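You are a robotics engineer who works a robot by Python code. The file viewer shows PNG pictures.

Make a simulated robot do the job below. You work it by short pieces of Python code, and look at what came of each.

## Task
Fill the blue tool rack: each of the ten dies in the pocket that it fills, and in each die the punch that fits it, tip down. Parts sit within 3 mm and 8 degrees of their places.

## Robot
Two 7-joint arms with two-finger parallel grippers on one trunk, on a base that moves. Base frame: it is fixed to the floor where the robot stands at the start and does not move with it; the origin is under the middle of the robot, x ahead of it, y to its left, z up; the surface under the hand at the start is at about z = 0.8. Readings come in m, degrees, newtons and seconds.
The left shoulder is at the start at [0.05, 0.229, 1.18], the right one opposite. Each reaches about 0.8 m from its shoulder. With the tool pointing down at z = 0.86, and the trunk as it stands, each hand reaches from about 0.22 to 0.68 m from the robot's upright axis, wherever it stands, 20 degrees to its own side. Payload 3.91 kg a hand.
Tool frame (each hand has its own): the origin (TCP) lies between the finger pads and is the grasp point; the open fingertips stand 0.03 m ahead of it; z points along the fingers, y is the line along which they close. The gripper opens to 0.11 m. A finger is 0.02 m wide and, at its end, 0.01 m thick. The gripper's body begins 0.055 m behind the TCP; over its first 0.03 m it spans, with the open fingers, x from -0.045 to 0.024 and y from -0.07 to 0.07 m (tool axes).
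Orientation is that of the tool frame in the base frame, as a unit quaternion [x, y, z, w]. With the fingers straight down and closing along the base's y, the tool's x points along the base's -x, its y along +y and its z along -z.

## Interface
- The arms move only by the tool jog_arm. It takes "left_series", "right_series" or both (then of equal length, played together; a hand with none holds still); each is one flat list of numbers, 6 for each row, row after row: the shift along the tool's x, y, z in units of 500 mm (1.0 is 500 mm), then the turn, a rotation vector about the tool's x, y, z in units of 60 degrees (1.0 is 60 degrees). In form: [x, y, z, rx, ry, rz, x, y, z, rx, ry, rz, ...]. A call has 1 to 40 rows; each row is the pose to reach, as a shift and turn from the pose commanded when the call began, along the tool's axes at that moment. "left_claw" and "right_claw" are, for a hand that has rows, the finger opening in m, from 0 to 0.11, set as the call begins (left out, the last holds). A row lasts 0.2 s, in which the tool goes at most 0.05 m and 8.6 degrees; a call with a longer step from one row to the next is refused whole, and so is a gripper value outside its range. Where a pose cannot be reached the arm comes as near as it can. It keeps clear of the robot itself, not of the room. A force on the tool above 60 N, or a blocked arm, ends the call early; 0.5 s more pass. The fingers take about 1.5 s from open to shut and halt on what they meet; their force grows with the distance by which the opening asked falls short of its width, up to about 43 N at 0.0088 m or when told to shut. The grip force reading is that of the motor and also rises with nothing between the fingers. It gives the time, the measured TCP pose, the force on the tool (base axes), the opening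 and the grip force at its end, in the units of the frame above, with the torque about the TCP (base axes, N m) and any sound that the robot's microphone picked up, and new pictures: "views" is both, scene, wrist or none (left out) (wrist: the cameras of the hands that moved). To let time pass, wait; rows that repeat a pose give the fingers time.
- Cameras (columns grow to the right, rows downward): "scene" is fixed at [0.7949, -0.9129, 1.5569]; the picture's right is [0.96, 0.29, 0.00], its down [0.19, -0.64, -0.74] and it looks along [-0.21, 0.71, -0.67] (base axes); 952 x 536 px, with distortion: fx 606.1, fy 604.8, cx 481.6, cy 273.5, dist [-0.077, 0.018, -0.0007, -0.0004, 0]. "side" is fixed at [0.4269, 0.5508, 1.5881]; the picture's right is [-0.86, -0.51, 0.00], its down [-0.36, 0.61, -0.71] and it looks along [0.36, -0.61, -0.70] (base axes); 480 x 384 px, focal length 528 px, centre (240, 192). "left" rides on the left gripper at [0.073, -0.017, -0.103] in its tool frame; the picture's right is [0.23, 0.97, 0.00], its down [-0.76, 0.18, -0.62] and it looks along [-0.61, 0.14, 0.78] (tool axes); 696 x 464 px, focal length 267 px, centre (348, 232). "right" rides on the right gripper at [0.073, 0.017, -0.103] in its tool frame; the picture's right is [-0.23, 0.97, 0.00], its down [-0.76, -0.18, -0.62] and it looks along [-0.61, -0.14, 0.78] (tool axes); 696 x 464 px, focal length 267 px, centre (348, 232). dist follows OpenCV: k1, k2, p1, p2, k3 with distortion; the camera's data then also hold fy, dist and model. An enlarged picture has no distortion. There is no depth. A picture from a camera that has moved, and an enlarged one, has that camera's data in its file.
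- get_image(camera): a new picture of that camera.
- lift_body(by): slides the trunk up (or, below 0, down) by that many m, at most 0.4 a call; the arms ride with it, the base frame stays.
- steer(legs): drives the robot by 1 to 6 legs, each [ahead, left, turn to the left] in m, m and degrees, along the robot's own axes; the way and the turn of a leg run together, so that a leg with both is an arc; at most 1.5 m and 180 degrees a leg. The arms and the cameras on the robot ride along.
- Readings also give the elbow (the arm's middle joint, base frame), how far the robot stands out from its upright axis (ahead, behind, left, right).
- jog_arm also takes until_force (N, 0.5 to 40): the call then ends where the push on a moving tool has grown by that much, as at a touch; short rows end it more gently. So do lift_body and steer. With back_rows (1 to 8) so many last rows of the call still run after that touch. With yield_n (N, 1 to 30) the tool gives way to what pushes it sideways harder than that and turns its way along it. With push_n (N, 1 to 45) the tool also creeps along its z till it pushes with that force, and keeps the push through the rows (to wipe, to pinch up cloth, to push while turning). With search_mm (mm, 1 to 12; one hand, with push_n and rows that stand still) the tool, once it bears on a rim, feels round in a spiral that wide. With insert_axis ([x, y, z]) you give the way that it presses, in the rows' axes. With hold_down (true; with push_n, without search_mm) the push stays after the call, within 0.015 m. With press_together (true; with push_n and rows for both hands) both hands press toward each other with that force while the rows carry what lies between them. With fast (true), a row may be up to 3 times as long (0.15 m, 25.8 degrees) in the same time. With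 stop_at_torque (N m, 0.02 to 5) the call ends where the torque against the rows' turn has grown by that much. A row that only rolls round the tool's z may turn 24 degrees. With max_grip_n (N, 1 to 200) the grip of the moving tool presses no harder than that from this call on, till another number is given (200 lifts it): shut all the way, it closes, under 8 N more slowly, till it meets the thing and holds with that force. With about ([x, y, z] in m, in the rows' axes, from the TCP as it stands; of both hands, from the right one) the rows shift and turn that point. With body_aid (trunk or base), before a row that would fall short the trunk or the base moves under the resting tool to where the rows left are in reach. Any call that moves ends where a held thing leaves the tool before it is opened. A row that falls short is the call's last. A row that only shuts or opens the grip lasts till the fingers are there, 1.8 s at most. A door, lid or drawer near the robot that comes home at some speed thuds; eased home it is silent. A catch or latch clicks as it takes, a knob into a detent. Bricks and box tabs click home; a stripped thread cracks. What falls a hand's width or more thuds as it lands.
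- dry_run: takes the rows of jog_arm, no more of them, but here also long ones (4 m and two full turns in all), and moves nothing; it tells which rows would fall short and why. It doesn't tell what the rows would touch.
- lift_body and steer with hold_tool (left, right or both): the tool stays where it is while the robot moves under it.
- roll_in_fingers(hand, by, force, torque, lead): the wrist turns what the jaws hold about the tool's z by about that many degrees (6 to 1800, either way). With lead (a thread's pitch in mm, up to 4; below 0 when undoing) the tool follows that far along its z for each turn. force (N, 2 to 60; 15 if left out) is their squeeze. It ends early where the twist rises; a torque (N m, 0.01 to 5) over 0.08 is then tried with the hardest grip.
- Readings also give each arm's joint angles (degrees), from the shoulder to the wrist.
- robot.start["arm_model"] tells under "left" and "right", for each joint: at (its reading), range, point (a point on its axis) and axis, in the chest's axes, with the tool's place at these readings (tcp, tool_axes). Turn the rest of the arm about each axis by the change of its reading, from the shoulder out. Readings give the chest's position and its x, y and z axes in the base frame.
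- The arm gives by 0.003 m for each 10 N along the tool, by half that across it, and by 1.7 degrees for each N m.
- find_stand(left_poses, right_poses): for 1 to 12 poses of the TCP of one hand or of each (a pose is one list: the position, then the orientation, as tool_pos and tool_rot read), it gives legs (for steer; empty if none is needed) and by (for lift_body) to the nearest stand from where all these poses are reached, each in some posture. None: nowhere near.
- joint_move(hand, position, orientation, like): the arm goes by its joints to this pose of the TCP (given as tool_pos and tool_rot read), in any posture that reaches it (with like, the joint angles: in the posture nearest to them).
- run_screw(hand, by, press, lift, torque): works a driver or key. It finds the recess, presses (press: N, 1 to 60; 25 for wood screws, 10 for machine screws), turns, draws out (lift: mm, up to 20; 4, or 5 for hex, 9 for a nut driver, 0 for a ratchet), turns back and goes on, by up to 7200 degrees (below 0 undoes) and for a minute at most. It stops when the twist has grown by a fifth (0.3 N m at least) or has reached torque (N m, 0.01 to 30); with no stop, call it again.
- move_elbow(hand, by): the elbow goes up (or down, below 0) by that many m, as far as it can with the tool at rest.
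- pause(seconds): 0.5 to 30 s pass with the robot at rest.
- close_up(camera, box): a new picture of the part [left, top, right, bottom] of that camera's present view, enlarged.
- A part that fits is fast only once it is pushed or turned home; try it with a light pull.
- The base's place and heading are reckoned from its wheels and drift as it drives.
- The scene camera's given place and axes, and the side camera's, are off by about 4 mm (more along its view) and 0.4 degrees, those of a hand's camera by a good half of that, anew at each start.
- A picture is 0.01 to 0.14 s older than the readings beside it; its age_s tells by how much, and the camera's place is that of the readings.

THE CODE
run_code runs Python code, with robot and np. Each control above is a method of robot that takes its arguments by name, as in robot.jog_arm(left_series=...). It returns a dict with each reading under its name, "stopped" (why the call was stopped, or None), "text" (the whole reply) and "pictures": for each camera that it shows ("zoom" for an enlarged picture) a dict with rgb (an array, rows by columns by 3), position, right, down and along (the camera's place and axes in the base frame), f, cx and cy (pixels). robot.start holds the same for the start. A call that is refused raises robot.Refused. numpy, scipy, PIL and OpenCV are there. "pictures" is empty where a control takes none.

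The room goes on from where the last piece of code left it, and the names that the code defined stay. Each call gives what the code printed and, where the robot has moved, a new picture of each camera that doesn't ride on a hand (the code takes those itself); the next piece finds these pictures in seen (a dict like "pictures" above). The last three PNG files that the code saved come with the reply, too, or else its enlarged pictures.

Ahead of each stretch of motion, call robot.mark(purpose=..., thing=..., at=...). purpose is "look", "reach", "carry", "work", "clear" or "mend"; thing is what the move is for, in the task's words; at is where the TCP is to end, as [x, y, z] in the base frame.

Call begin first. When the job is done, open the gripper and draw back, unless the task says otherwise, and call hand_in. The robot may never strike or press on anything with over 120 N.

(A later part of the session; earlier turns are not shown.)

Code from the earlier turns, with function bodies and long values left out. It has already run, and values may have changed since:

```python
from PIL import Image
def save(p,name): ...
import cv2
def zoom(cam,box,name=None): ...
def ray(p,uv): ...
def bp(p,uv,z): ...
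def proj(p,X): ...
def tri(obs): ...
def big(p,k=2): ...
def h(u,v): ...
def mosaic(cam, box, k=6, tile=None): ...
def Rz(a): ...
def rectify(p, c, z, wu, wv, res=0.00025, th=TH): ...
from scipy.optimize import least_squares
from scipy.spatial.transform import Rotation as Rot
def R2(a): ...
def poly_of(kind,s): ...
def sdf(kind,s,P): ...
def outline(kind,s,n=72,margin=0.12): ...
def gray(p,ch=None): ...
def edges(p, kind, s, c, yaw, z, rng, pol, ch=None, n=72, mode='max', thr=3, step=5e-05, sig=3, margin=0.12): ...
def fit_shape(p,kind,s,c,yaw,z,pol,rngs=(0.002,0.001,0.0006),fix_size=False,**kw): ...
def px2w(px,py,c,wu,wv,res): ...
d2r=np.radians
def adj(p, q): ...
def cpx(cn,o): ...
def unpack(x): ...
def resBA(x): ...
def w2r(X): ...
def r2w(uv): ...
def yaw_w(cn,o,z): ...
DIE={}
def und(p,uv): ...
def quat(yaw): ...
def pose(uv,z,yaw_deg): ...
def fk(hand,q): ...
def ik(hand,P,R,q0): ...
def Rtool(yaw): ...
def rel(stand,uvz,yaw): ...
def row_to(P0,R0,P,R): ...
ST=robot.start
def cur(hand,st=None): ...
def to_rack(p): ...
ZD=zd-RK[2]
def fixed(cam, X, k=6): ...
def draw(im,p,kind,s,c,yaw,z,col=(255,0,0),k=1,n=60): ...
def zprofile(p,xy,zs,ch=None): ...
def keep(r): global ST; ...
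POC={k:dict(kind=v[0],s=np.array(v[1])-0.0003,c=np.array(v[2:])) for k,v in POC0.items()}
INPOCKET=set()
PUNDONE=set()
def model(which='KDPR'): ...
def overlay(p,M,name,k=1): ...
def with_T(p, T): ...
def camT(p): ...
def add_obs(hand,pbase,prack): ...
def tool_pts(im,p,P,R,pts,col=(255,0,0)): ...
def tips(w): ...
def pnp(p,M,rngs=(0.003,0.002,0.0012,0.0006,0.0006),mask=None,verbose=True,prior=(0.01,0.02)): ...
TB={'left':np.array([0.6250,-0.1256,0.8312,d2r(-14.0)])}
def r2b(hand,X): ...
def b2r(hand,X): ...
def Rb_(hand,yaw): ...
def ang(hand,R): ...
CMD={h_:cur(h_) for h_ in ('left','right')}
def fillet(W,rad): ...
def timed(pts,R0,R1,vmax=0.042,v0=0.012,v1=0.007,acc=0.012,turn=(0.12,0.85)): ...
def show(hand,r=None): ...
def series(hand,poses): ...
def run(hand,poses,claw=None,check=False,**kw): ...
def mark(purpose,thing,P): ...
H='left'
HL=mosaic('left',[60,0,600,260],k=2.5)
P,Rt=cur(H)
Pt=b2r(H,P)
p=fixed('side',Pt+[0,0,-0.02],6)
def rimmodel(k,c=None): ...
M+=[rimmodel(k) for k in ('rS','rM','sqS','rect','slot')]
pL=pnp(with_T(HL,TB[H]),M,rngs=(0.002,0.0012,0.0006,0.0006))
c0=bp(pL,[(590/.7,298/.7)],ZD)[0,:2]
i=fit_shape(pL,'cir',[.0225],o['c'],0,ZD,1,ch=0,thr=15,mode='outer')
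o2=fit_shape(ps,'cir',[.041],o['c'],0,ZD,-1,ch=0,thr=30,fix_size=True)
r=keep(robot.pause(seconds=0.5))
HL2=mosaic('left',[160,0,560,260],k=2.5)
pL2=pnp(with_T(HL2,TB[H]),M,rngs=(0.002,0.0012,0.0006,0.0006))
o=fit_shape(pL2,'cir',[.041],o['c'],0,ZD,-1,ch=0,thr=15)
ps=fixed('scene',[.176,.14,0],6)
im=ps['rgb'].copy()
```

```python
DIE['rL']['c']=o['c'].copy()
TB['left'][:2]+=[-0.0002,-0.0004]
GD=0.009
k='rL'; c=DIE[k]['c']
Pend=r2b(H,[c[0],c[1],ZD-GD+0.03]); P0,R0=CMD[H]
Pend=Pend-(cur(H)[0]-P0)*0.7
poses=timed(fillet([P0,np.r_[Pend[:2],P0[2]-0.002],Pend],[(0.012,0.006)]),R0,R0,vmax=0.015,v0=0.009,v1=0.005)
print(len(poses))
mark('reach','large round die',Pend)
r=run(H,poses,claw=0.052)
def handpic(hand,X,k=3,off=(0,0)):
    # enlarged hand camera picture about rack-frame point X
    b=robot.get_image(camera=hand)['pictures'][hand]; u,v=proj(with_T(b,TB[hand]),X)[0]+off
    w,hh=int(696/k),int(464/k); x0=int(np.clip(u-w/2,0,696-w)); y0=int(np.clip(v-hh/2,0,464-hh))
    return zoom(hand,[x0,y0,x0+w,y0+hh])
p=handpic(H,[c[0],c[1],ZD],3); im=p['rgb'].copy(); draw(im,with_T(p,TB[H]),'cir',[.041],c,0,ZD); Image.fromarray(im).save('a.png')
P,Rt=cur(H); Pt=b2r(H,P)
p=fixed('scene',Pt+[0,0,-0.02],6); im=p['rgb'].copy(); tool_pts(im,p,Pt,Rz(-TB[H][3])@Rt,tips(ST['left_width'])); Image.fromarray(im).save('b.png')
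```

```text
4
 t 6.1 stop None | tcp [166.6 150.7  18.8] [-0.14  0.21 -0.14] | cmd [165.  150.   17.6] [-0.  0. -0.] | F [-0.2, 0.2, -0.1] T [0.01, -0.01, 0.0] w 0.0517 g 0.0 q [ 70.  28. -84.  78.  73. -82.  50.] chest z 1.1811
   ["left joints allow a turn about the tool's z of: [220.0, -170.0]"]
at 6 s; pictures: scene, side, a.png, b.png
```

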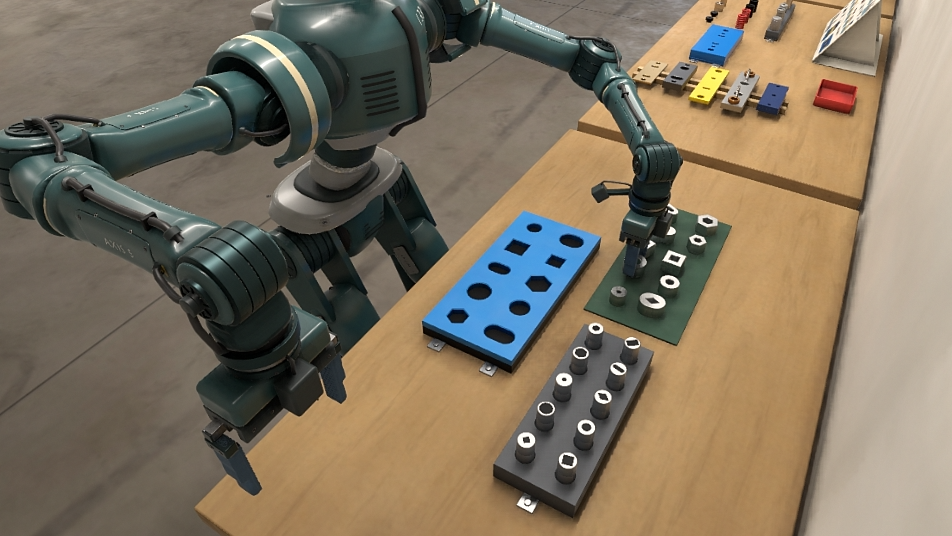

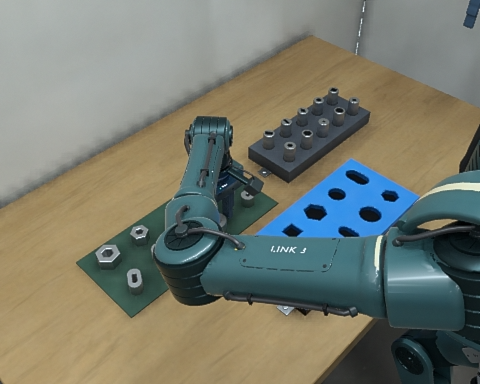

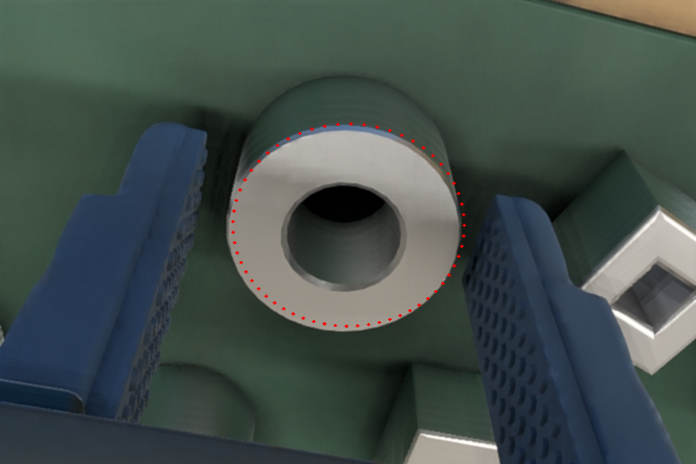

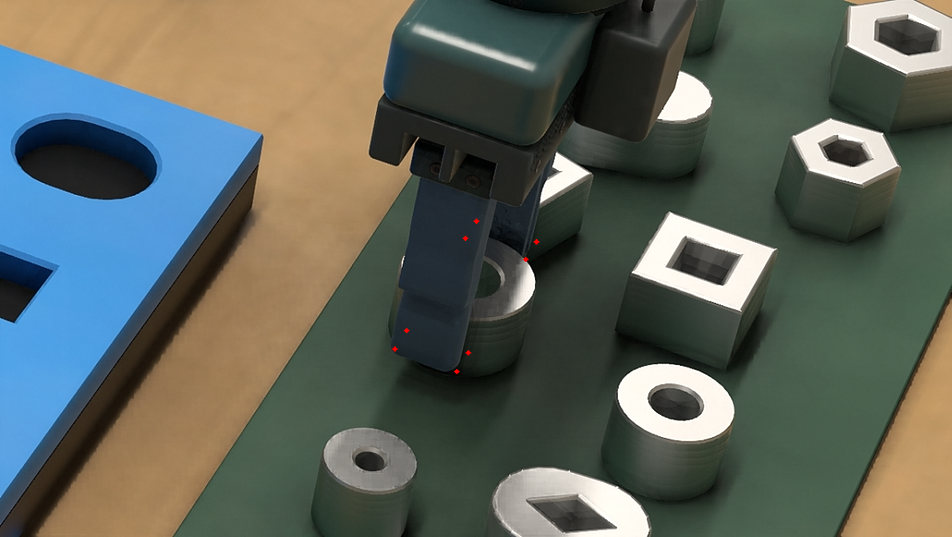

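```python
WID={'rL':.042,'rM':.035,'rS':.028,'sqL':.036,'sqS':.028,'hexL':.040,'hexS':.031,'slot':.024,'rect':.030,'dia':.036}
r=run(H,[CMD[H]],claw=WID[k]-0.012)
p=handpic(H,[c[0],c[1],ZD],3); im=p['rgb'].copy(); draw(im,with_T(p,TB[H]),'cir',[.041],c,0,ZD); Image.fromarray(im).save('a.png')
GRIP=dict(p=p,tcp=cur(H),cmd=CMD[H])
assert abs(ST['left_width']-WID[k])<0.005
P0,R0=CMD[H]; pc=POC[k]['c']
zt=b2r(H,P0)[2]-(ZD-0.024)   # TCP above the die's foot
Pend=r2b(H,[pc[0],pc[1],zt+0.005])-(cur(H)[0]-P0)*[0.7,0.7,0]
ztop=r2b(H,[0,0,zt+0.035])[2]
poses=timed(fillet([P0,np.r_[P0[:2],ztop],np.r_[Pend[:2],ztop],Pend],[(0.032,0.06),(0.06,0.022)]),R0,Rb_(H,0),v0=0.008,v1=0.005)
print(len(poses))
mark('carry','large round die',Pend-[0,0,0.017])
r=run(H,poses,check=True)
HL=mosaic('left',[100,0,560,260],k=2.5)
overlay(with_T(HL,TB[H]),model('KR'),'b.png',0.8)
p=fixed('scene',[pc[0],pc[1],0.015],6); save(p,'c.png')
```

```text
t 6.9 stop None | tcp [166.6 150.7  19.1] [ 0.04 -0.34 -0.14] | cmd [165.  150.   17.6] [-0.  0. -0.] | F [-0.1, 0.4, -0.2] T [0.01, -0.04, 0.04] w 0.041 g 42.7 q [ 70.  28. -84.  78.  73. -82.  50.] chest z 1.1811
   ["left joints allow a turn about the tool's z of: [220.0, -170.0]"]
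12
 t 9.7 stop None | tcp [-40.4 -69.3  49.1] [ 0.03 -0.23 -0.14] | cmd [-41.1 -70.4  49.7] [ 0.  0. -0.] | F [-0.2, 0.4, -1.1] T [-0.03, 0.01, 0.0] w 0.041 g 42.9 q [ 68.   2. -90. 101.  68. -94.  98.] chest z 1.1778
   ["left joints allow a turn about the tool's z of: [270.0, -90.0]"]
at 10 s; pictures: scene, side, a.png, b.png, c.png
```

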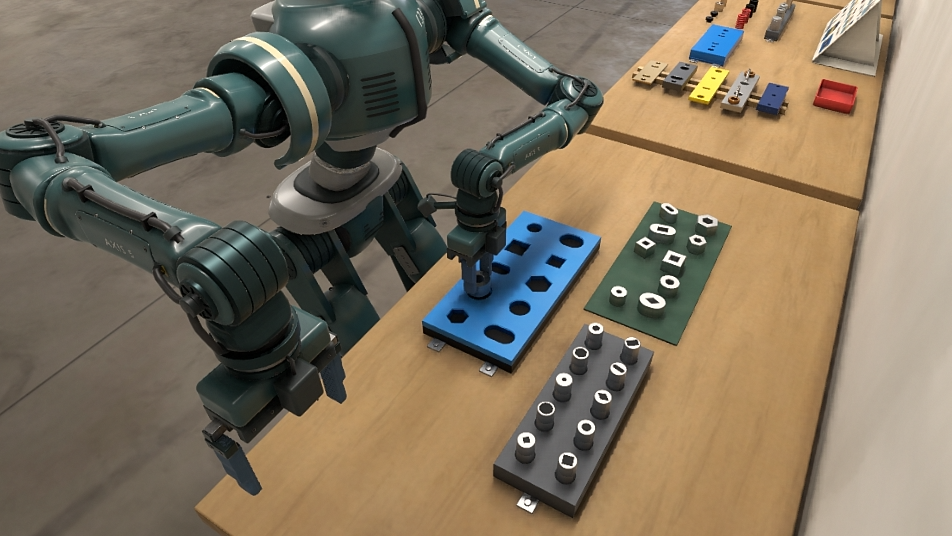

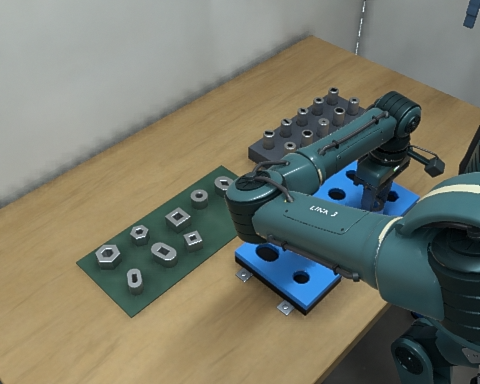

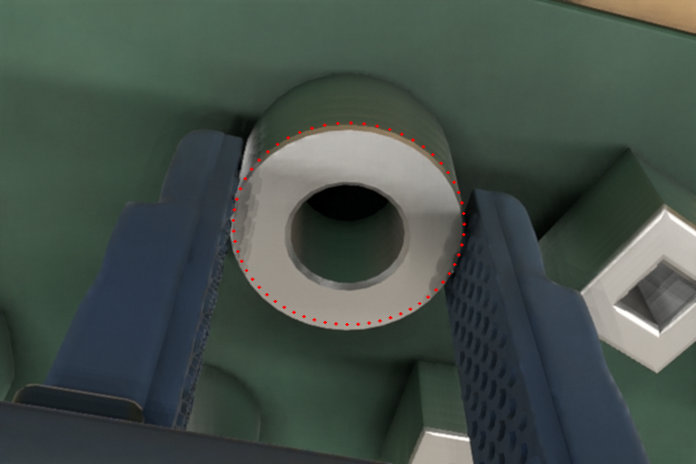

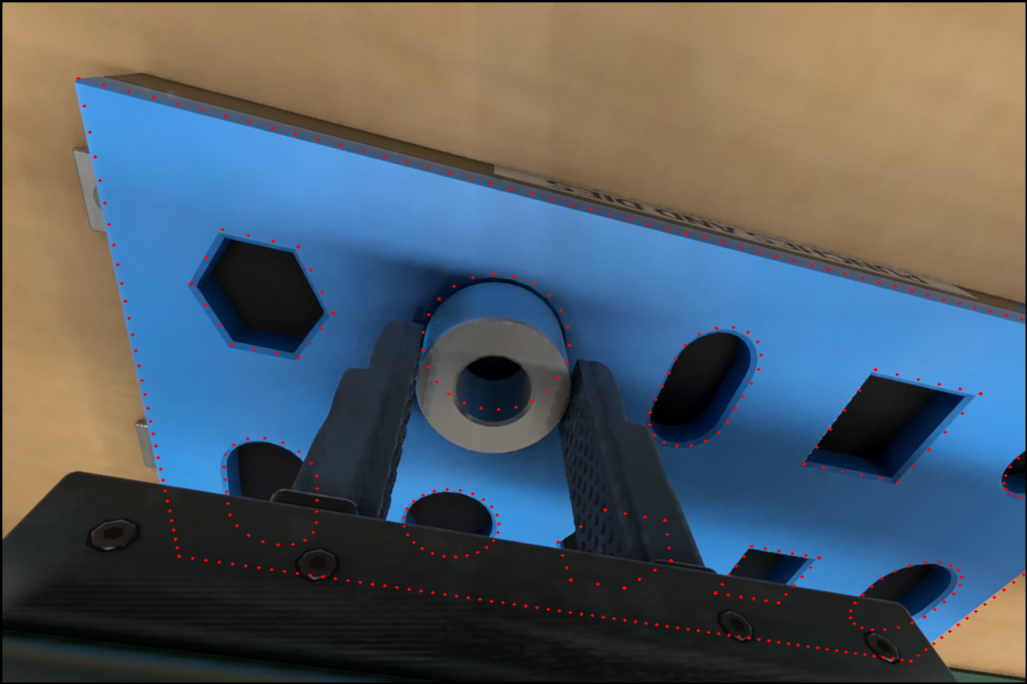

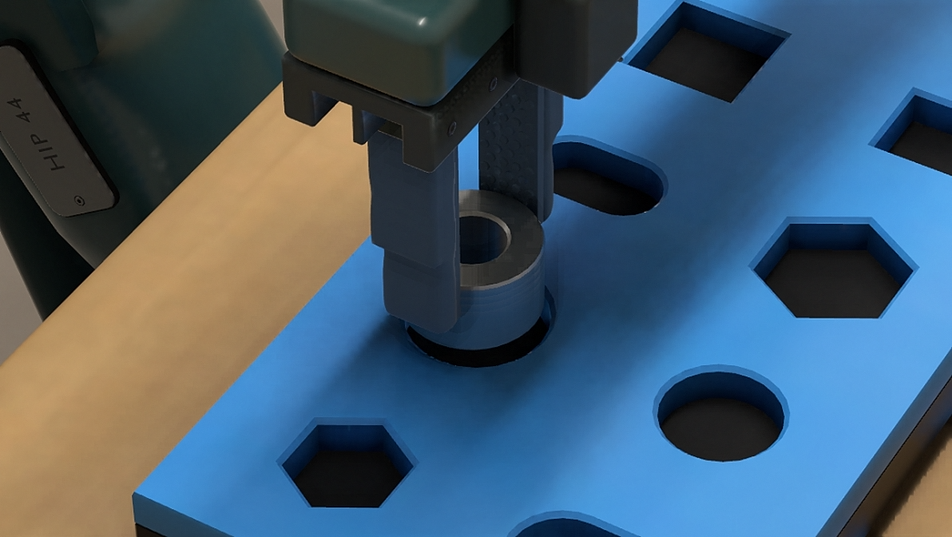

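```python
from matplotlib.path import Path as MPath
```

```text
Traceback (most recent call last):
  File "code26", line 2, in <module>
    from matplotlib.path import Path as MPath
ModuleNotFoundError: No module named 'matplotlib'
at 10 s; pictures: none, as the robot has not moved
```

```python
HE={}
for hand in ('left','right'):
    sg=-1 if hand=='left' else 1
    A=np.array([[-sg*0.2276,0.9738,0],[-0.7612,-sg*0.1778,-0.6236],[-0.6072,-sg*0.142,0.7817]]); U,_,Vt=np.linalg.svd(A)
    HE[hand]=(np.array([0.0727,sg*0.0167,-0.1034]),(U@Vt).T)
def tool_of(hand,p):
    Pc_,Rc=camT(p); R=Rc@HE[hand][1].T; return Pc_-R@HE[hand][0],R
BODY={'left':np.array([(40,288),(100,218),(135,229),(555,291),(606,372),(696,440),(696,470),(0,470),(0,370)],np.float32),
      'right':np.array([(90,378),(135,296),(575,230),(610,258),(626,318),(696,380),(696,470),(20,470)],np.float32)}
def inside(poly,uv): 
    poly=np.asarray(poly,np.float32); return np.array([cv2.pointPolygonTest(poly,(float(u),float(v)),False)>=0 for u,v in uv],bool)
def hull(p,X): return cv2.convexHull(proj(p,X).astype(np.float32))[:,0]
def cyl(c,r,z0,z1): t=np.arange(24)*np.pi/12; return np.vstack([np.c_[c[0]+r*np.cos(t),c[1]+r*np.sin(t),np.full(24,z)] for z in (z0,z1)])
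def finger_boxes(P,R,w,m=0.002):
    out=[]
    for sy in (-1,1):
        B=[(x,sy*y,z) for x in (-.01-m,.01+m) for y,z in ((w/2-m,0.03+m),(w/2+.011+m,0.03+m),(w/2-m,-0.06),(w/2+.02+m,-0.06),(w/2+.017+m,0.008))]
        out.append(P+np.array(B)@R.T)
    return out
def hand_mask(hand,extra=()):
    w=ST[hand+'_width']
    def mask(p,uv):
        n=np.c_[(uv[:,0]-p['cx'])/p['f']*266.8+348,(uv[:,1]-p['cy'])/p['f']*266.8+232]
        ok=~inside(BODY[hand],n)
        for B in finger_boxes(*tool_of(hand,p),w)+list(extra): ok&=~inside(hull(p,B),uv)
        return ok
    return mask
def fit_multi(p,parts,c,yaw,z,rngs=(0.002,0.001,0.0006,0.0005),free_z=True,zsig=0.002,mask=None,n=72):
    # concentric outlines of known size: parts = [(kind,size,pol,ch,mode,thr)]
    q=np.r_[np.array(c)*1000,yaw,z*1000]; z0=z*1000
    for rng in rngs:
        E=[]
        for kind,s,pol,ch,mode,thr in parts:
            uv=edges(p,kind,s,q[:2]/1000,q[2],q[3]/1000,rng,pol,ch=ch,mode=mode,thr=thr,sig=4,n=n)
            if len(uv) and mask is not None: uv=uv[mask(p,uv)]
            if len(uv): E.append((kind,s,uv))
        def res(x):
            return np.concatenate([sdf(kind,s,(bp(p,uv,x[3]/1000)[:,:2]-x[:2]/1000)@R2(x[2]))*1000 for kind,s,uv in E]+[[1e-2*(x[2]-yaw)]])
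        def res2(x):
            e=res(x); fs=max(0.1,rng*200); e=np.sign(e)*fs*np.sqrt(np.log1p((e/fs)**2)); return np.r_[e,(x[3]-z0)*(0.3/(zsig*1000) if free_z else 100)]
        q=least_squares(res2,q).x
    e=res(q)[:-1]; good=np.abs(e)<0.2
    return dict(c=q[:2]/1000,yaw=q[2],z=q[3]/1000,n=(int(good.sum()),len(e)),rms=float(np.sqrt(np.mean(e[good]**2))))
def fshow(n,f): print('  ',n,np.round(f['c']*1000,2),'yaw',round(np.degrees(f['yaw']),2),'z',round(f['z']*1000,2),f['n'],round(f['rms'],3))
held=[cyl(pc,0.0225,0.003,0.031)]
pL=pnp(with_T(HL,TB[H]),model('KR'),mask=hand_mask(H,held)); add_obs(H,HL,pL)
Pt,Rt=tool_of(H,pL); print('tool by camera',Pt*1000,Rot.from_matrix(Rt@np.diag([-1.,1,-1])).as_euler('xyz',degrees=True))
def die_parts(k,cam='hand'):
    v=DIE[k]; return [(v['kind'],v['s'],0,0,'inner',8),(v['hk'],v['hs'],0,0,'outer',8)]
f=fit_multi(pL,die_parts(k),Pt[:2],0,0.029); fshow('hand',f)
ps=fixed('scene',[pc[0],pc[1],0.015],6)
def fmask(P,R,w):
    B=finger_boxes(P,R,w,0.001)
    def mask(p,uv):
        d=[np.linalg.norm(b.mean(0)-p['position']) for b in B]
        return ~inside(hull(p,B[int(np.argmin(d))]),uv)
    return mask
f2=fit_multi(ps,die_parts(k),f['c'],0,f['z'],rngs=(0.001,0.0006),free_z=False,mask=fmask(Pt,Rt,.041)); fshow('scene',f2)
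im=pL['rgb'].copy()
for m in model('KR'): draw(im,pL,m['kind'],m['s'],m['c'],m['yaw'],m['z'],n=m.get('N',24))
for kind,s,*_ in die_parts(k): draw(im,pL,kind,s,f['c'],f['yaw'],f['z'],(0,255,0))
Image.fromarray(im[:800,:1250]).save('a.png')
im=ps['rgb'].copy()
for kind,s,*_ in die_parts(k): draw(im,ps,kind,s,f['c'],f['yaw'],f['z'],(0,255,0))
draw(im,ps,'cir',[.042],f['c'],0,f['z']-.0235,(255,255,0)); draw(im,ps,'cir',POC[k]['s'],pc,0,0)
Image.fromarray(im).save('b.png')
```

```text
pnp [-0.4644  0.2561 -0.331 ] [0.1711 0.1705 0.0682] rms 0.101  Kdia 16/21 KsqS 14/14 KrM 14/18 Krect 8/11 KrS 7/8 KsqL 36/36 Kslot 22/33 KrL 14/14 KhexS 47/47 R 89/89
tool by camera [-41.4977 -69.701   48.7535] [ 0.1502  0.047  -0.1168]
   hand [-41.4  -70.06] yaw -0.02 z 27.56 (119, 127) 0.071
   scene [-42.34 -69.17] yaw -0.05 z 27.56 (62, 67) 0.08
at 10 s; pictures: a.png, b.png
```

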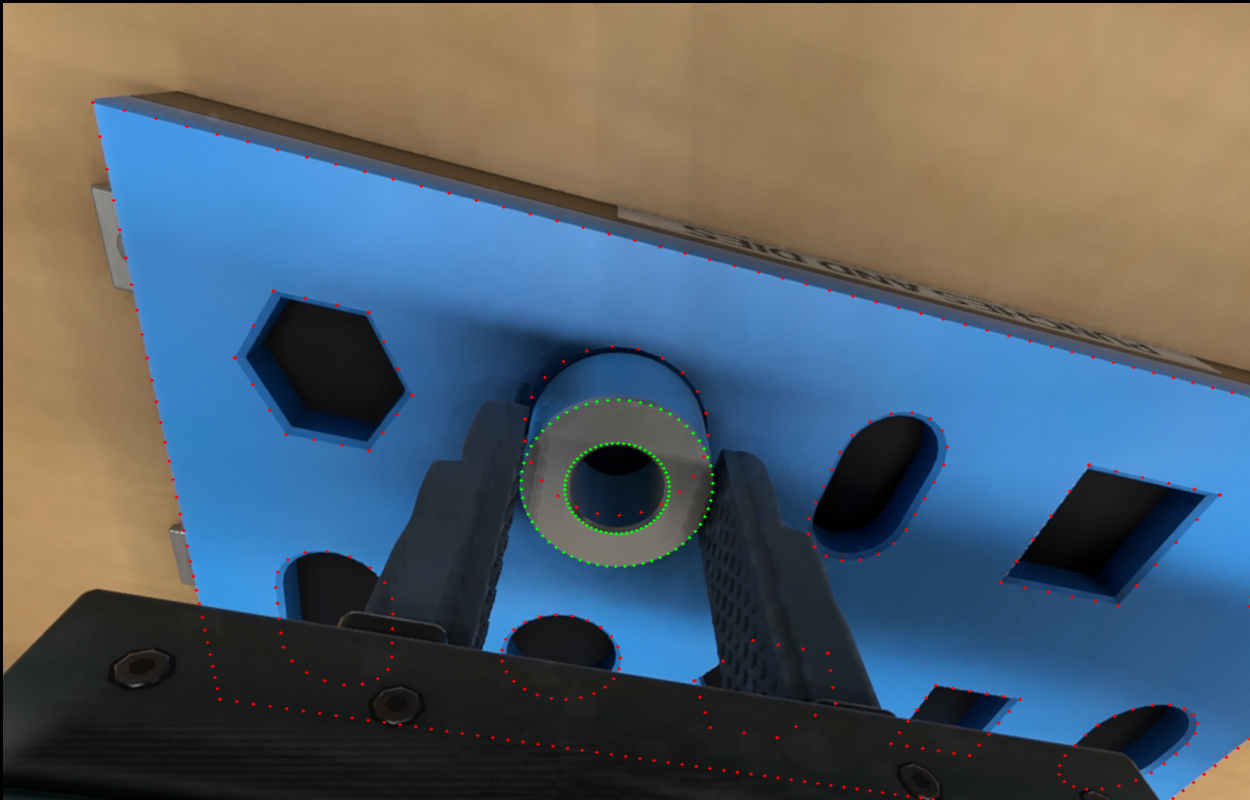

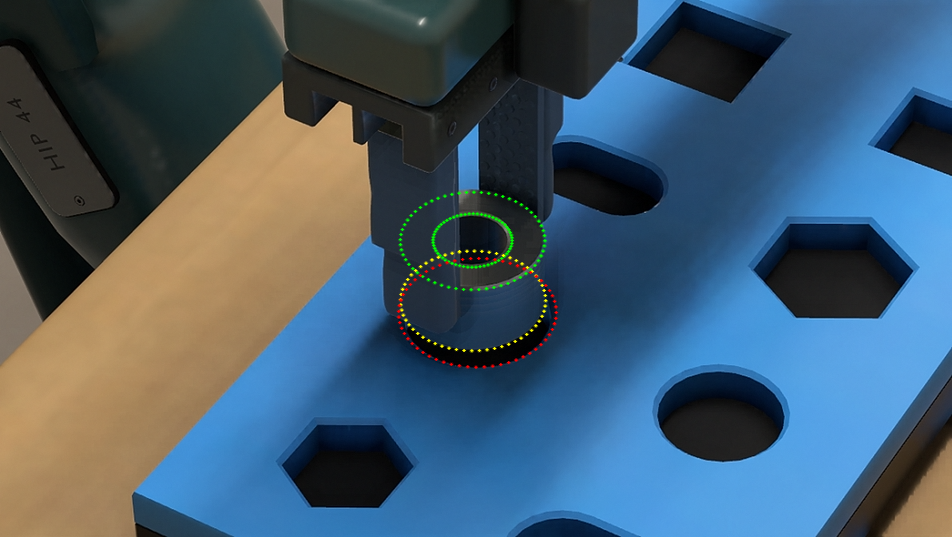

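```python
def fit_joint(views,c,yaw,z,rngs=(0.0015,0.001,0.0006,0.0005),zsig=0.001,n=72):
    # views = [(picture, parts, mask)]
    q=np.r_[np.array(c)*1000,yaw,z*1000]; z0=z*1000
    for rng in rngs:
        E=[]
        for vi,(p,parts,mask) in enumerate(views):
            for kind,s,pol,ch,mode,thr in parts:
                uv=edges(p,kind,s,q[:2]/1000,q[2],q[3]/1000,rng,pol,ch=ch,mode=mode,thr=thr,sig=4,n=n)
                if len(uv) and mask is not None: uv=uv[mask(p,uv)]
                if len(uv): E.append((vi,p,kind,s,uv))
        def res(x): return [sdf(kind,s,(bp(p,uv,x[3]/1000)[:,:2]-x[:2]/1000)@R2(x[2]))*1000 for vi,p,kind,s,uv in E]
        def res2(x):
            e=np.concatenate(res(x)); fs=max(0.1,rng*200); e=np.sign(e)*fs*np.sqrt(np.log1p((e/fs)**2)); return np.r_[e,(x[3]-z0)*0.3/(zsig*1000),1e-2*(x[2]-yaw)]
        q=least_squares(res2,q).x
    es=res(q); e=np.concatenate(es); good=np.abs(e)<0.2
    return dict(c=q[:2]/1000,yaw=q[2],z=q[3]/1000,n=['%d:%d/%d'%(a[0],(np.abs(x)<0.2).sum(),len(x)) for a,x in zip(E,es)],rms=float(np.sqrt(np.mean(e[good]**2))))
f=fit_joint([(pL,die_parts(k),None),(ps,die_parts(k),fmask(Pt,Rt,.041))],f['c'],0,0.0283); fshow('joint',f)
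def insert(hand,dxy,dyaw,gap,depth,over=0.0008,force=8,about=None):
    P0,R0=CMD[hand]; d=Rz(TB[hand][3])@np.r_[dxy,0]; R1=Rz(dyaw)@R0
    tot=gap+depth+over
    zs=[min(0.0015,gap*0.35),gap*0.8]; 
    n=int(np.ceil((tot-0.0015-zs[-1])/0.0048)); zs+=list(np.linspace(zs[-1],tot-0.0015,n+1)[1:])+[tot]
    poses=[(P0+d-[0,0,z],R1) for z in zs]
    return run(hand,poses,until_force=force)
z_before=cur(H)[0][2]
mark('carry','large round die',CMD[H][0]-[0,0,0.0165])
r=insert(H,pc-f['c'],0,f['z']-0.024,0.012)
print('went down',z_before-cur(H)[0][2])
ps=fixed('scene',[pc[0],pc[1],0.015],6); im=ps['rgb'].copy()
for kind,s,*_ in die_parts(k): draw(im,ps,kind,s,pc,0,0.012,(0,255,0))
Image.fromarray(im).save('b.png')
```

```text
joint [-41.95 -70.12] yaw -0.08 z 28.42 ['0:53/70', '0:55/62', '1:27/28', '1:20/35'] 0.115
 t 11.3 stop stopped in row 5 (left hand): the force on the tool changed by as much as was asked; the commanded pose now lies on the row's line, as far along as the tool got | tcp [-39.3 -68.9  42.8] [-0.09 -0.24 -0.14] | cmd [-39.3 -68.9  42.8] [-0.09 -0.24 -0.14] | F [0.0, 0.3, -2.4] T [-0.03, 0.0, 0.0] w 0.041 g 42.6 q [ 67.   2. -90. 100.  67. -93.  97.] chest z 1.1778
   ["left joints allow a turn about the tool's z of: [270.0, -90.0]", "stopped in row 5 (left hand): the force on the tool changed by as much as was asked; the commanded pose now lies on the row's line, as far along as the tool got"]
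went down 0.006299999999999972
at 11 s; pictures: scene, side, b.png
```

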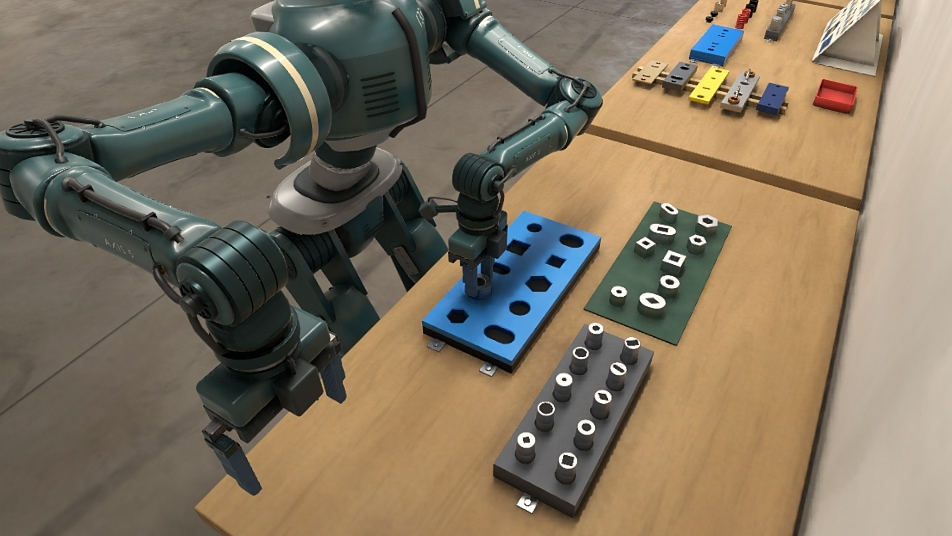

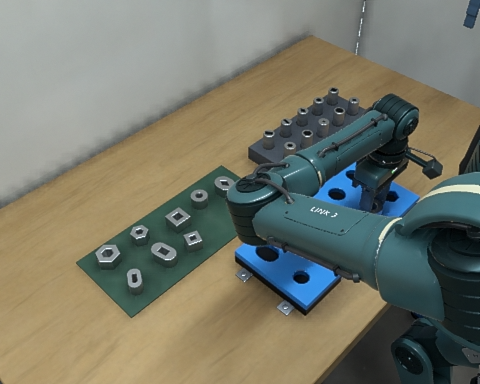

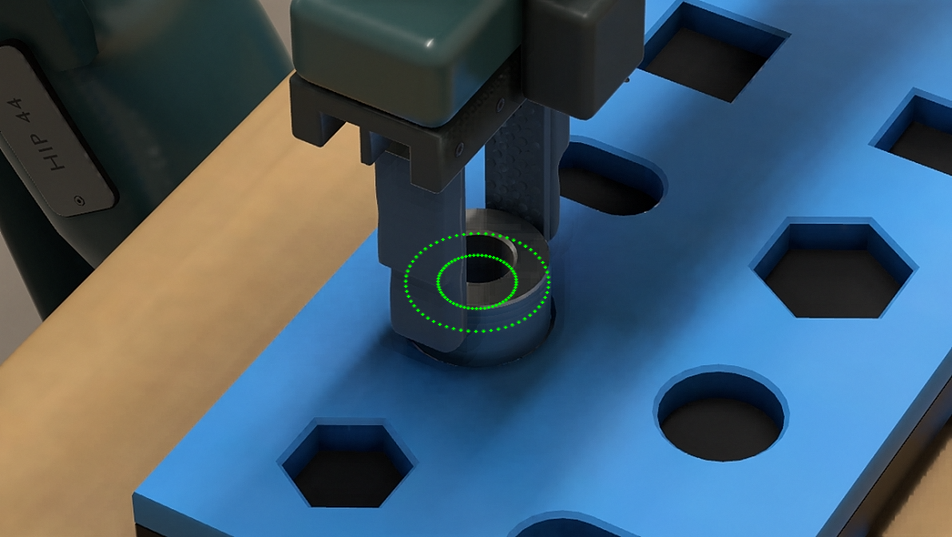

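```python
def measure_die(k,ztop,yaw=0.0,show_=True,c0=None):
    pc=POC[k]['c']
    HL=mosaic('left',[110,0,560,240],k=2.5)
    held=[cyl(pc,max(DIE[k]['s'])/2*(1.45 if DIE[k]['kind']=='sq' else 1.2 if DIE[k]['kind']=='hex' else 1.0)+0.002,0.002,ztop+0.003)]
    held+=[cyl(POC[j]['c'],max(POC[j]['s'])/2*1.2,0,0.013) for j in INPOCKET]
    pL=pnp(with_T(HL,TB[H]),model('KR')+seated_model(),mask=hand_mask(H,held[:1])); add_obs(H,HL,pL)
    Pt,Rt=tool_of(H,pL); print('   tool by camera',Pt*1000,Rot.from_matrix(Rt@np.diag([-1.,1,-1])).as_euler('xyz',degrees=True))
    ps=fixed('scene',[pc[0],pc[1],0.015],6)
    fm=fmask(Pt,Rt,ST['left_width'])
    f1=fit_multi(pL,die_parts(k),Pt[:2] if c0 is None else c0,yaw,ztop,free_z=False); fshow('hand',f1)
    f2=fit_multi(ps,die_parts(k),f1['c'],f1['yaw'],f1['z'],rngs=(0.0012,0.0008,0.0006),free_z=False,mask=fm); fshow('scene',f2)
    # height at which the two views agree
    g1=(pL['position'][:2]-f1['c'])/(pL['position'][2]-ztop); g2=(ps['position'][:2]-f2['c'])/(ps['position'][2]-ztop)
    dz=-((f1['c']-f2['c'])@(g1-g2))/((g1-g2)@(g1-g2)); a,b=f1['c']+g1*dz,f2['c']+g2*dz
    print('   both',np.round(a*1000,2),np.round(b*1000,2),'z',round((ztop+dz)*1000,2))
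    f=dict(c=(a+b)/2,yaw=f1['yaw'],z=ztop+dz,f1=f1,f2=f2,Pt=Pt,Rt=Rt,pL=pL,ps=ps,miss=np.linalg.norm(a-b))
    im=pL['rgb'].copy()
    for m in model('KR')+seated_model(): draw(im,pL,m['kind'],m['s'],m['c'],m['yaw'],m['z'],n=m.get('N',24))
    for kind,s,*_ in die_parts(k): draw(im,pL,kind,s,f['c'],f['yaw'],f['z'],(0,255,0),n=36)
    u,v=proj(pL,np.r_[f['c'],f['z']])[0].astype(int); x0=max(0,u-330); y0=max(0,v-330); A=im[y0:y0+537,x0:x0+660]
    im=ps['rgb'].copy()
    for kind,s,*_ in die_parts(k): draw(im,ps,kind,s,f['c'],f['yaw'],f['z'],(0,255,0),n=36)
    draw(im,ps,DIE[k]['kind'],DIE[k]['s']+0.001,f['c'],f['yaw'],f['z']-.0235,(255,255,0),n=36); draw(im,ps,POC[k]['kind'],POC[k]['s'],pc,0,0,n=36)
    B=cv2.resize(im[130:400,330:630],None,fx=2,fy=2,interpolation=cv2.INTER_CUBIC)[:537]
    hh=min(len(A),len(B)); Image.fromarray(np.hstack([A[:hh],B[:hh]])).save('a.png')
    return f
SEAT={}
def seated_model():
    return [dict(n='S'+j,kind=DIE[j]['hk'],s=DIE[j]['hs'],c=SEAT[j]['c'],yaw=SEAT[j]['yaw'],z=SEAT[j]['z'],pol=0,ch=0,mode='outer',thr=10) for j in SEAT if j not in PUNDONE]
f=measure_die(k,0.022)
```

```text
pnp [ 1.1342  0.3475 -0.4196] [ 0.1345  0.1981 -0.0172] rms 0.091  Kdia 17/21 KsqS 12/12 KrM 12/15 Krect 8/11 KrS 7/8 KsqL 36/36 Kslot 19/32 KrL 18/18 KhexS 46/46 R 89/89
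   tool by camera [-39.1171 -69.7315  42.7861] [ 0.1496  0.0302 -0.1159]
   hand [-39.27 -70.17] yaw -0.17 z 22.0 (120, 129) 0.085
   scene [-39.78 -69.86] yaw -0.13 z 22.0 (55, 62) 0.077
   both [-39.51 -70.22] [-39.54 -70.25] z 22.42
at 11 s; pictures: a.png
```

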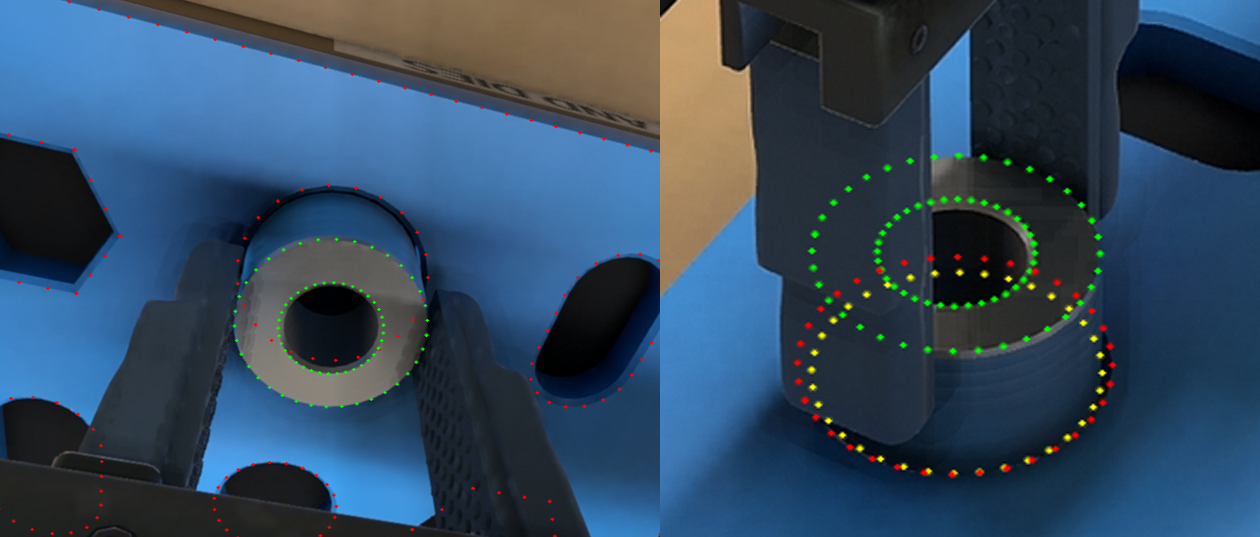

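```python
P0,R0=CMD[H]; R0=Rb_(H,0); CMD[H]=(P0,R0)
d=Rz(TB[H][3])@np.r_[pc-f['c'],0]
z_before=cur(H)[0][2]
r=run(H,[(P0+d-[0,0,z],R0) for z in (0.0003,0.003,0.007,0.0098,0.0112)],until_force=14)
print('went down',z_before-cur(H)[0][2])
f=measure_die(k,f['z']-(z_before-cur(H)[0][2]))
```

```text
t 12.5 stop None | tcp [-39.3 -68.8  34.7] [ 0.17 -0.44 -0.14] | cmd [-39.8 -68.6  31.6] [0. 0. 0.] | F [-0.9, 1.2, 2.4] T [0.02, -0.05, 0.03] w 0.041 g 42.9 q [ 66.   2. -91.  99.  66. -92.  97.] chest z 1.1779
   ["left joints allow a turn about the tool's z of: [270.0, -90.0]"]
went down 0.008099999999999996
pnp [-0.4334 -0.5255 -0.7893] [ 0.0916  0.1453 -0.0278] rms 0.08  Kdia 21/22 Krect 5/7 KsqL 37/37 Kslot 14/27 KrL 15/15 KhexS 46/47 R 79/79
   tool by camera [-39.2618 -69.88    33.3996] [ 0.2653 -0.087  -0.11  ]
   hand [-40.63 -70.55] yaw -0.01 z 14.32 (71, 132) 0.083
   scene [-38.97 -71.41] yaw -0.01 z 14.32 (54, 64) 0.078
   both [-39.85 -70.37] [-39.72 -70.18] z 12.98
at 12 s; pictures: scene, side, a.png
```

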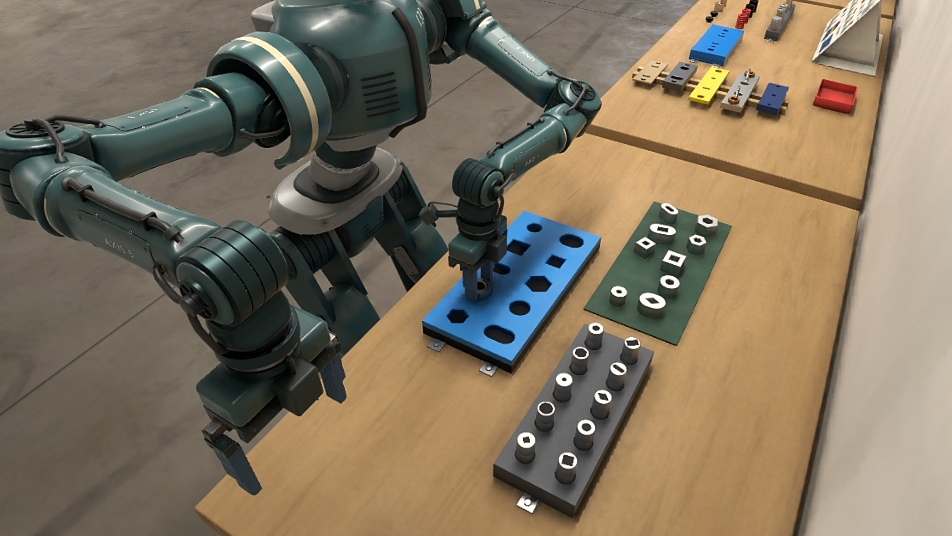

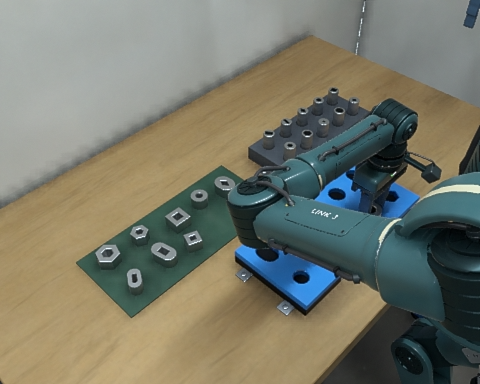

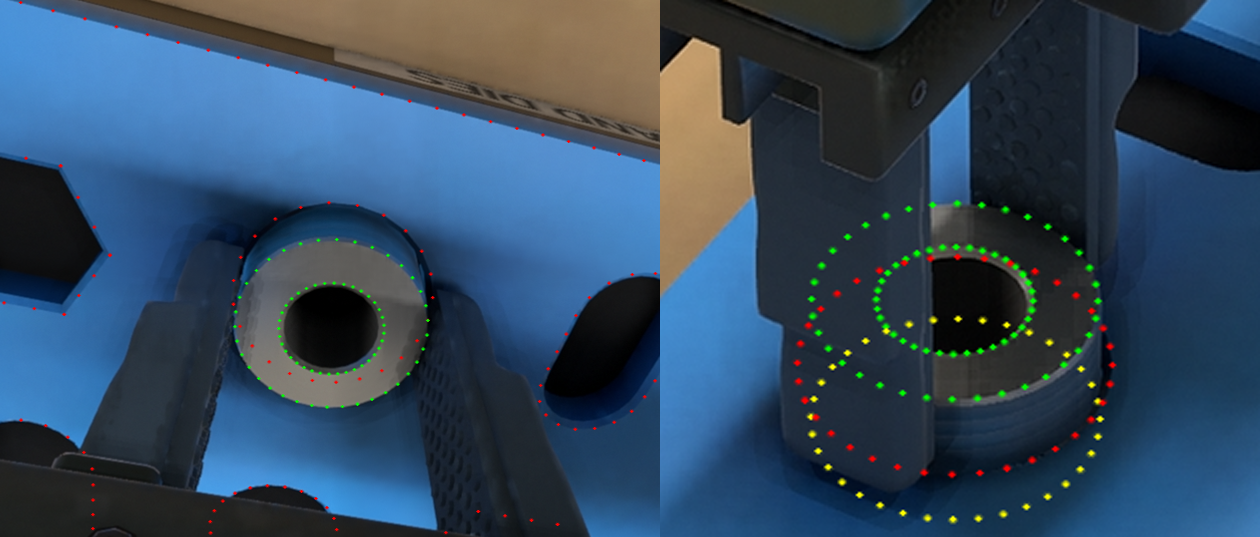

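```python
def release(hand,thing,opening,rise):
    P0,R0=CMD[hand]
    mark('clear',thing,P0+[0,0,rise])
    fr=(0.25,0.7,1.0) if rise<0.04 else (0.15,0.5,0.85,1.0)
    return run(hand,[(P0,R0)]+[(P0+[0,0,rise*t],R0) for t in fr],claw=opening)
r=release(H,'large round die',0.051,0.028)
def check_seat(k,yaw=0.0):
    pc=POC[k]['c']
    HL=mosaic('left',[110,0,560,240],k=2.5)
    INPOCKET.add(k)
    pL=pnp(with_T(HL,TB[H]),model('KR')+seated_model(),mask=hand_mask(H,[cyl(pc,max(POC[k]['s'])/2*1.2,0,0.013)])); add_obs(H,HL,pL)
    Pt,Rt=tool_of(H,pL); print('   tool by camera',Pt*1000,Rot.from_matrix(Rt@np.diag([-1.,1,-1])).as_euler('xyz',degrees=True))
    ps=fixed('scene',[pc[0],pc[1],0.015],6); fm=fmask(Pt,Rt,ST['left_width']); z=0.012
    f1=fit_multi(pL,die_parts(k),pc,yaw,z,rngs=(0.0012,0.0008,0.0006),free_z=False,mask=hand_mask(H)); fshow('hand',f1)
    f2=fit_multi(ps,die_parts(k),pc,yaw,z,rngs=(0.0012,0.0008,0.0006),free_z=False,mask=fm); fshow('scene',f2)
    g1=(pL['position'][:2]-f1['c'])/(pL['position'][2]-z); g2=(ps['position'][:2]-f2['c'])/(ps['position'][2]-z)
    dz=-((f1['c']-f2['c'])@(g1-g2))/((g1-g2)@(g1-g2)); a,b=f1['c']+g1*dz,f2['c']+g2*dz
    print('   seated',k,np.round((a-pc)*1000,2),np.round((b-pc)*1000,2),'z',round((z+dz)*1000,2))
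    f=dict(c=(a+b)/2,yaw=f1['yaw'],z=z+dz); SEAT[k]=f
    im=pL['rgb'].copy()
    for kind,s,*_ in die_parts(k): draw(im,pL,kind,s,f['c'],f['yaw'],f['z'],(0,255,0),n=36)
    u,v=proj(pL,np.r_[f['c'],f['z']])[0].astype(int); x0=max(0,u-330); y0=max(0,v-330); A=im[y0:y0+537,x0:x0+660]
    im=ps['rgb'].copy()
    for kind,s,*_ in die_parts(k): draw(im,ps,kind,s,f['c'],f['yaw'],f['z'],(0,255,0),n=36)
    B=cv2.resize(im[130:400,330:630],None,fx=2,fy=2,interpolation=cv2.INTER_CUBIC)[:537]
    hh=min(len(A),len(B)); Image.fromarray(np.hstack([A[:hh],B[:hh]])).save('s.png')
    return Pt,Rt
Pt,Rt=check_seat(k)
```

```text
t 14.8 stop None | tcp [-39.4 -68.4  61. ] [-0.07 -0.36 -0.14] | cmd [-39.8 -68.6  59.6] [0. 0. 0.] | F [0.0, 0.8, 1.1] T [-0.03, -0.03, -0.01] w 0.0509 g 0.0 q [ 68.   2. -88. 101.  68. -95.  98.] chest z 1.1778
   ["left joints allow a turn about the tool's z of: [270.0, -80.0]"]
pnp [ 1.2208 -0.4037 -1.8648] [0.1719 0.1282 0.0366] rms 0.111  Kdia 25/27 KsqS 19/19 KrM 24/28 Krect 6/7 KrS 12/14 KsqL 37/37 Kslot 20/30 KhexS 47/47 R 101/101
   tool by camera [-39.5812 -69.3023  59.4781] [ 0.1317 -0.0033 -0.0971]
   hand [-39.16 -70.08] yaw -0.05 z 12.0 (125, 142) 0.071
   scene [-40.25 -69.38] yaw -0.02 z 12.0 (61, 66) 0.079
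   seated rL [ 0.37 -0.18] [ 0.29 -0.27] z 12.98
at 15 s; pictures: scene, side, s.png
```

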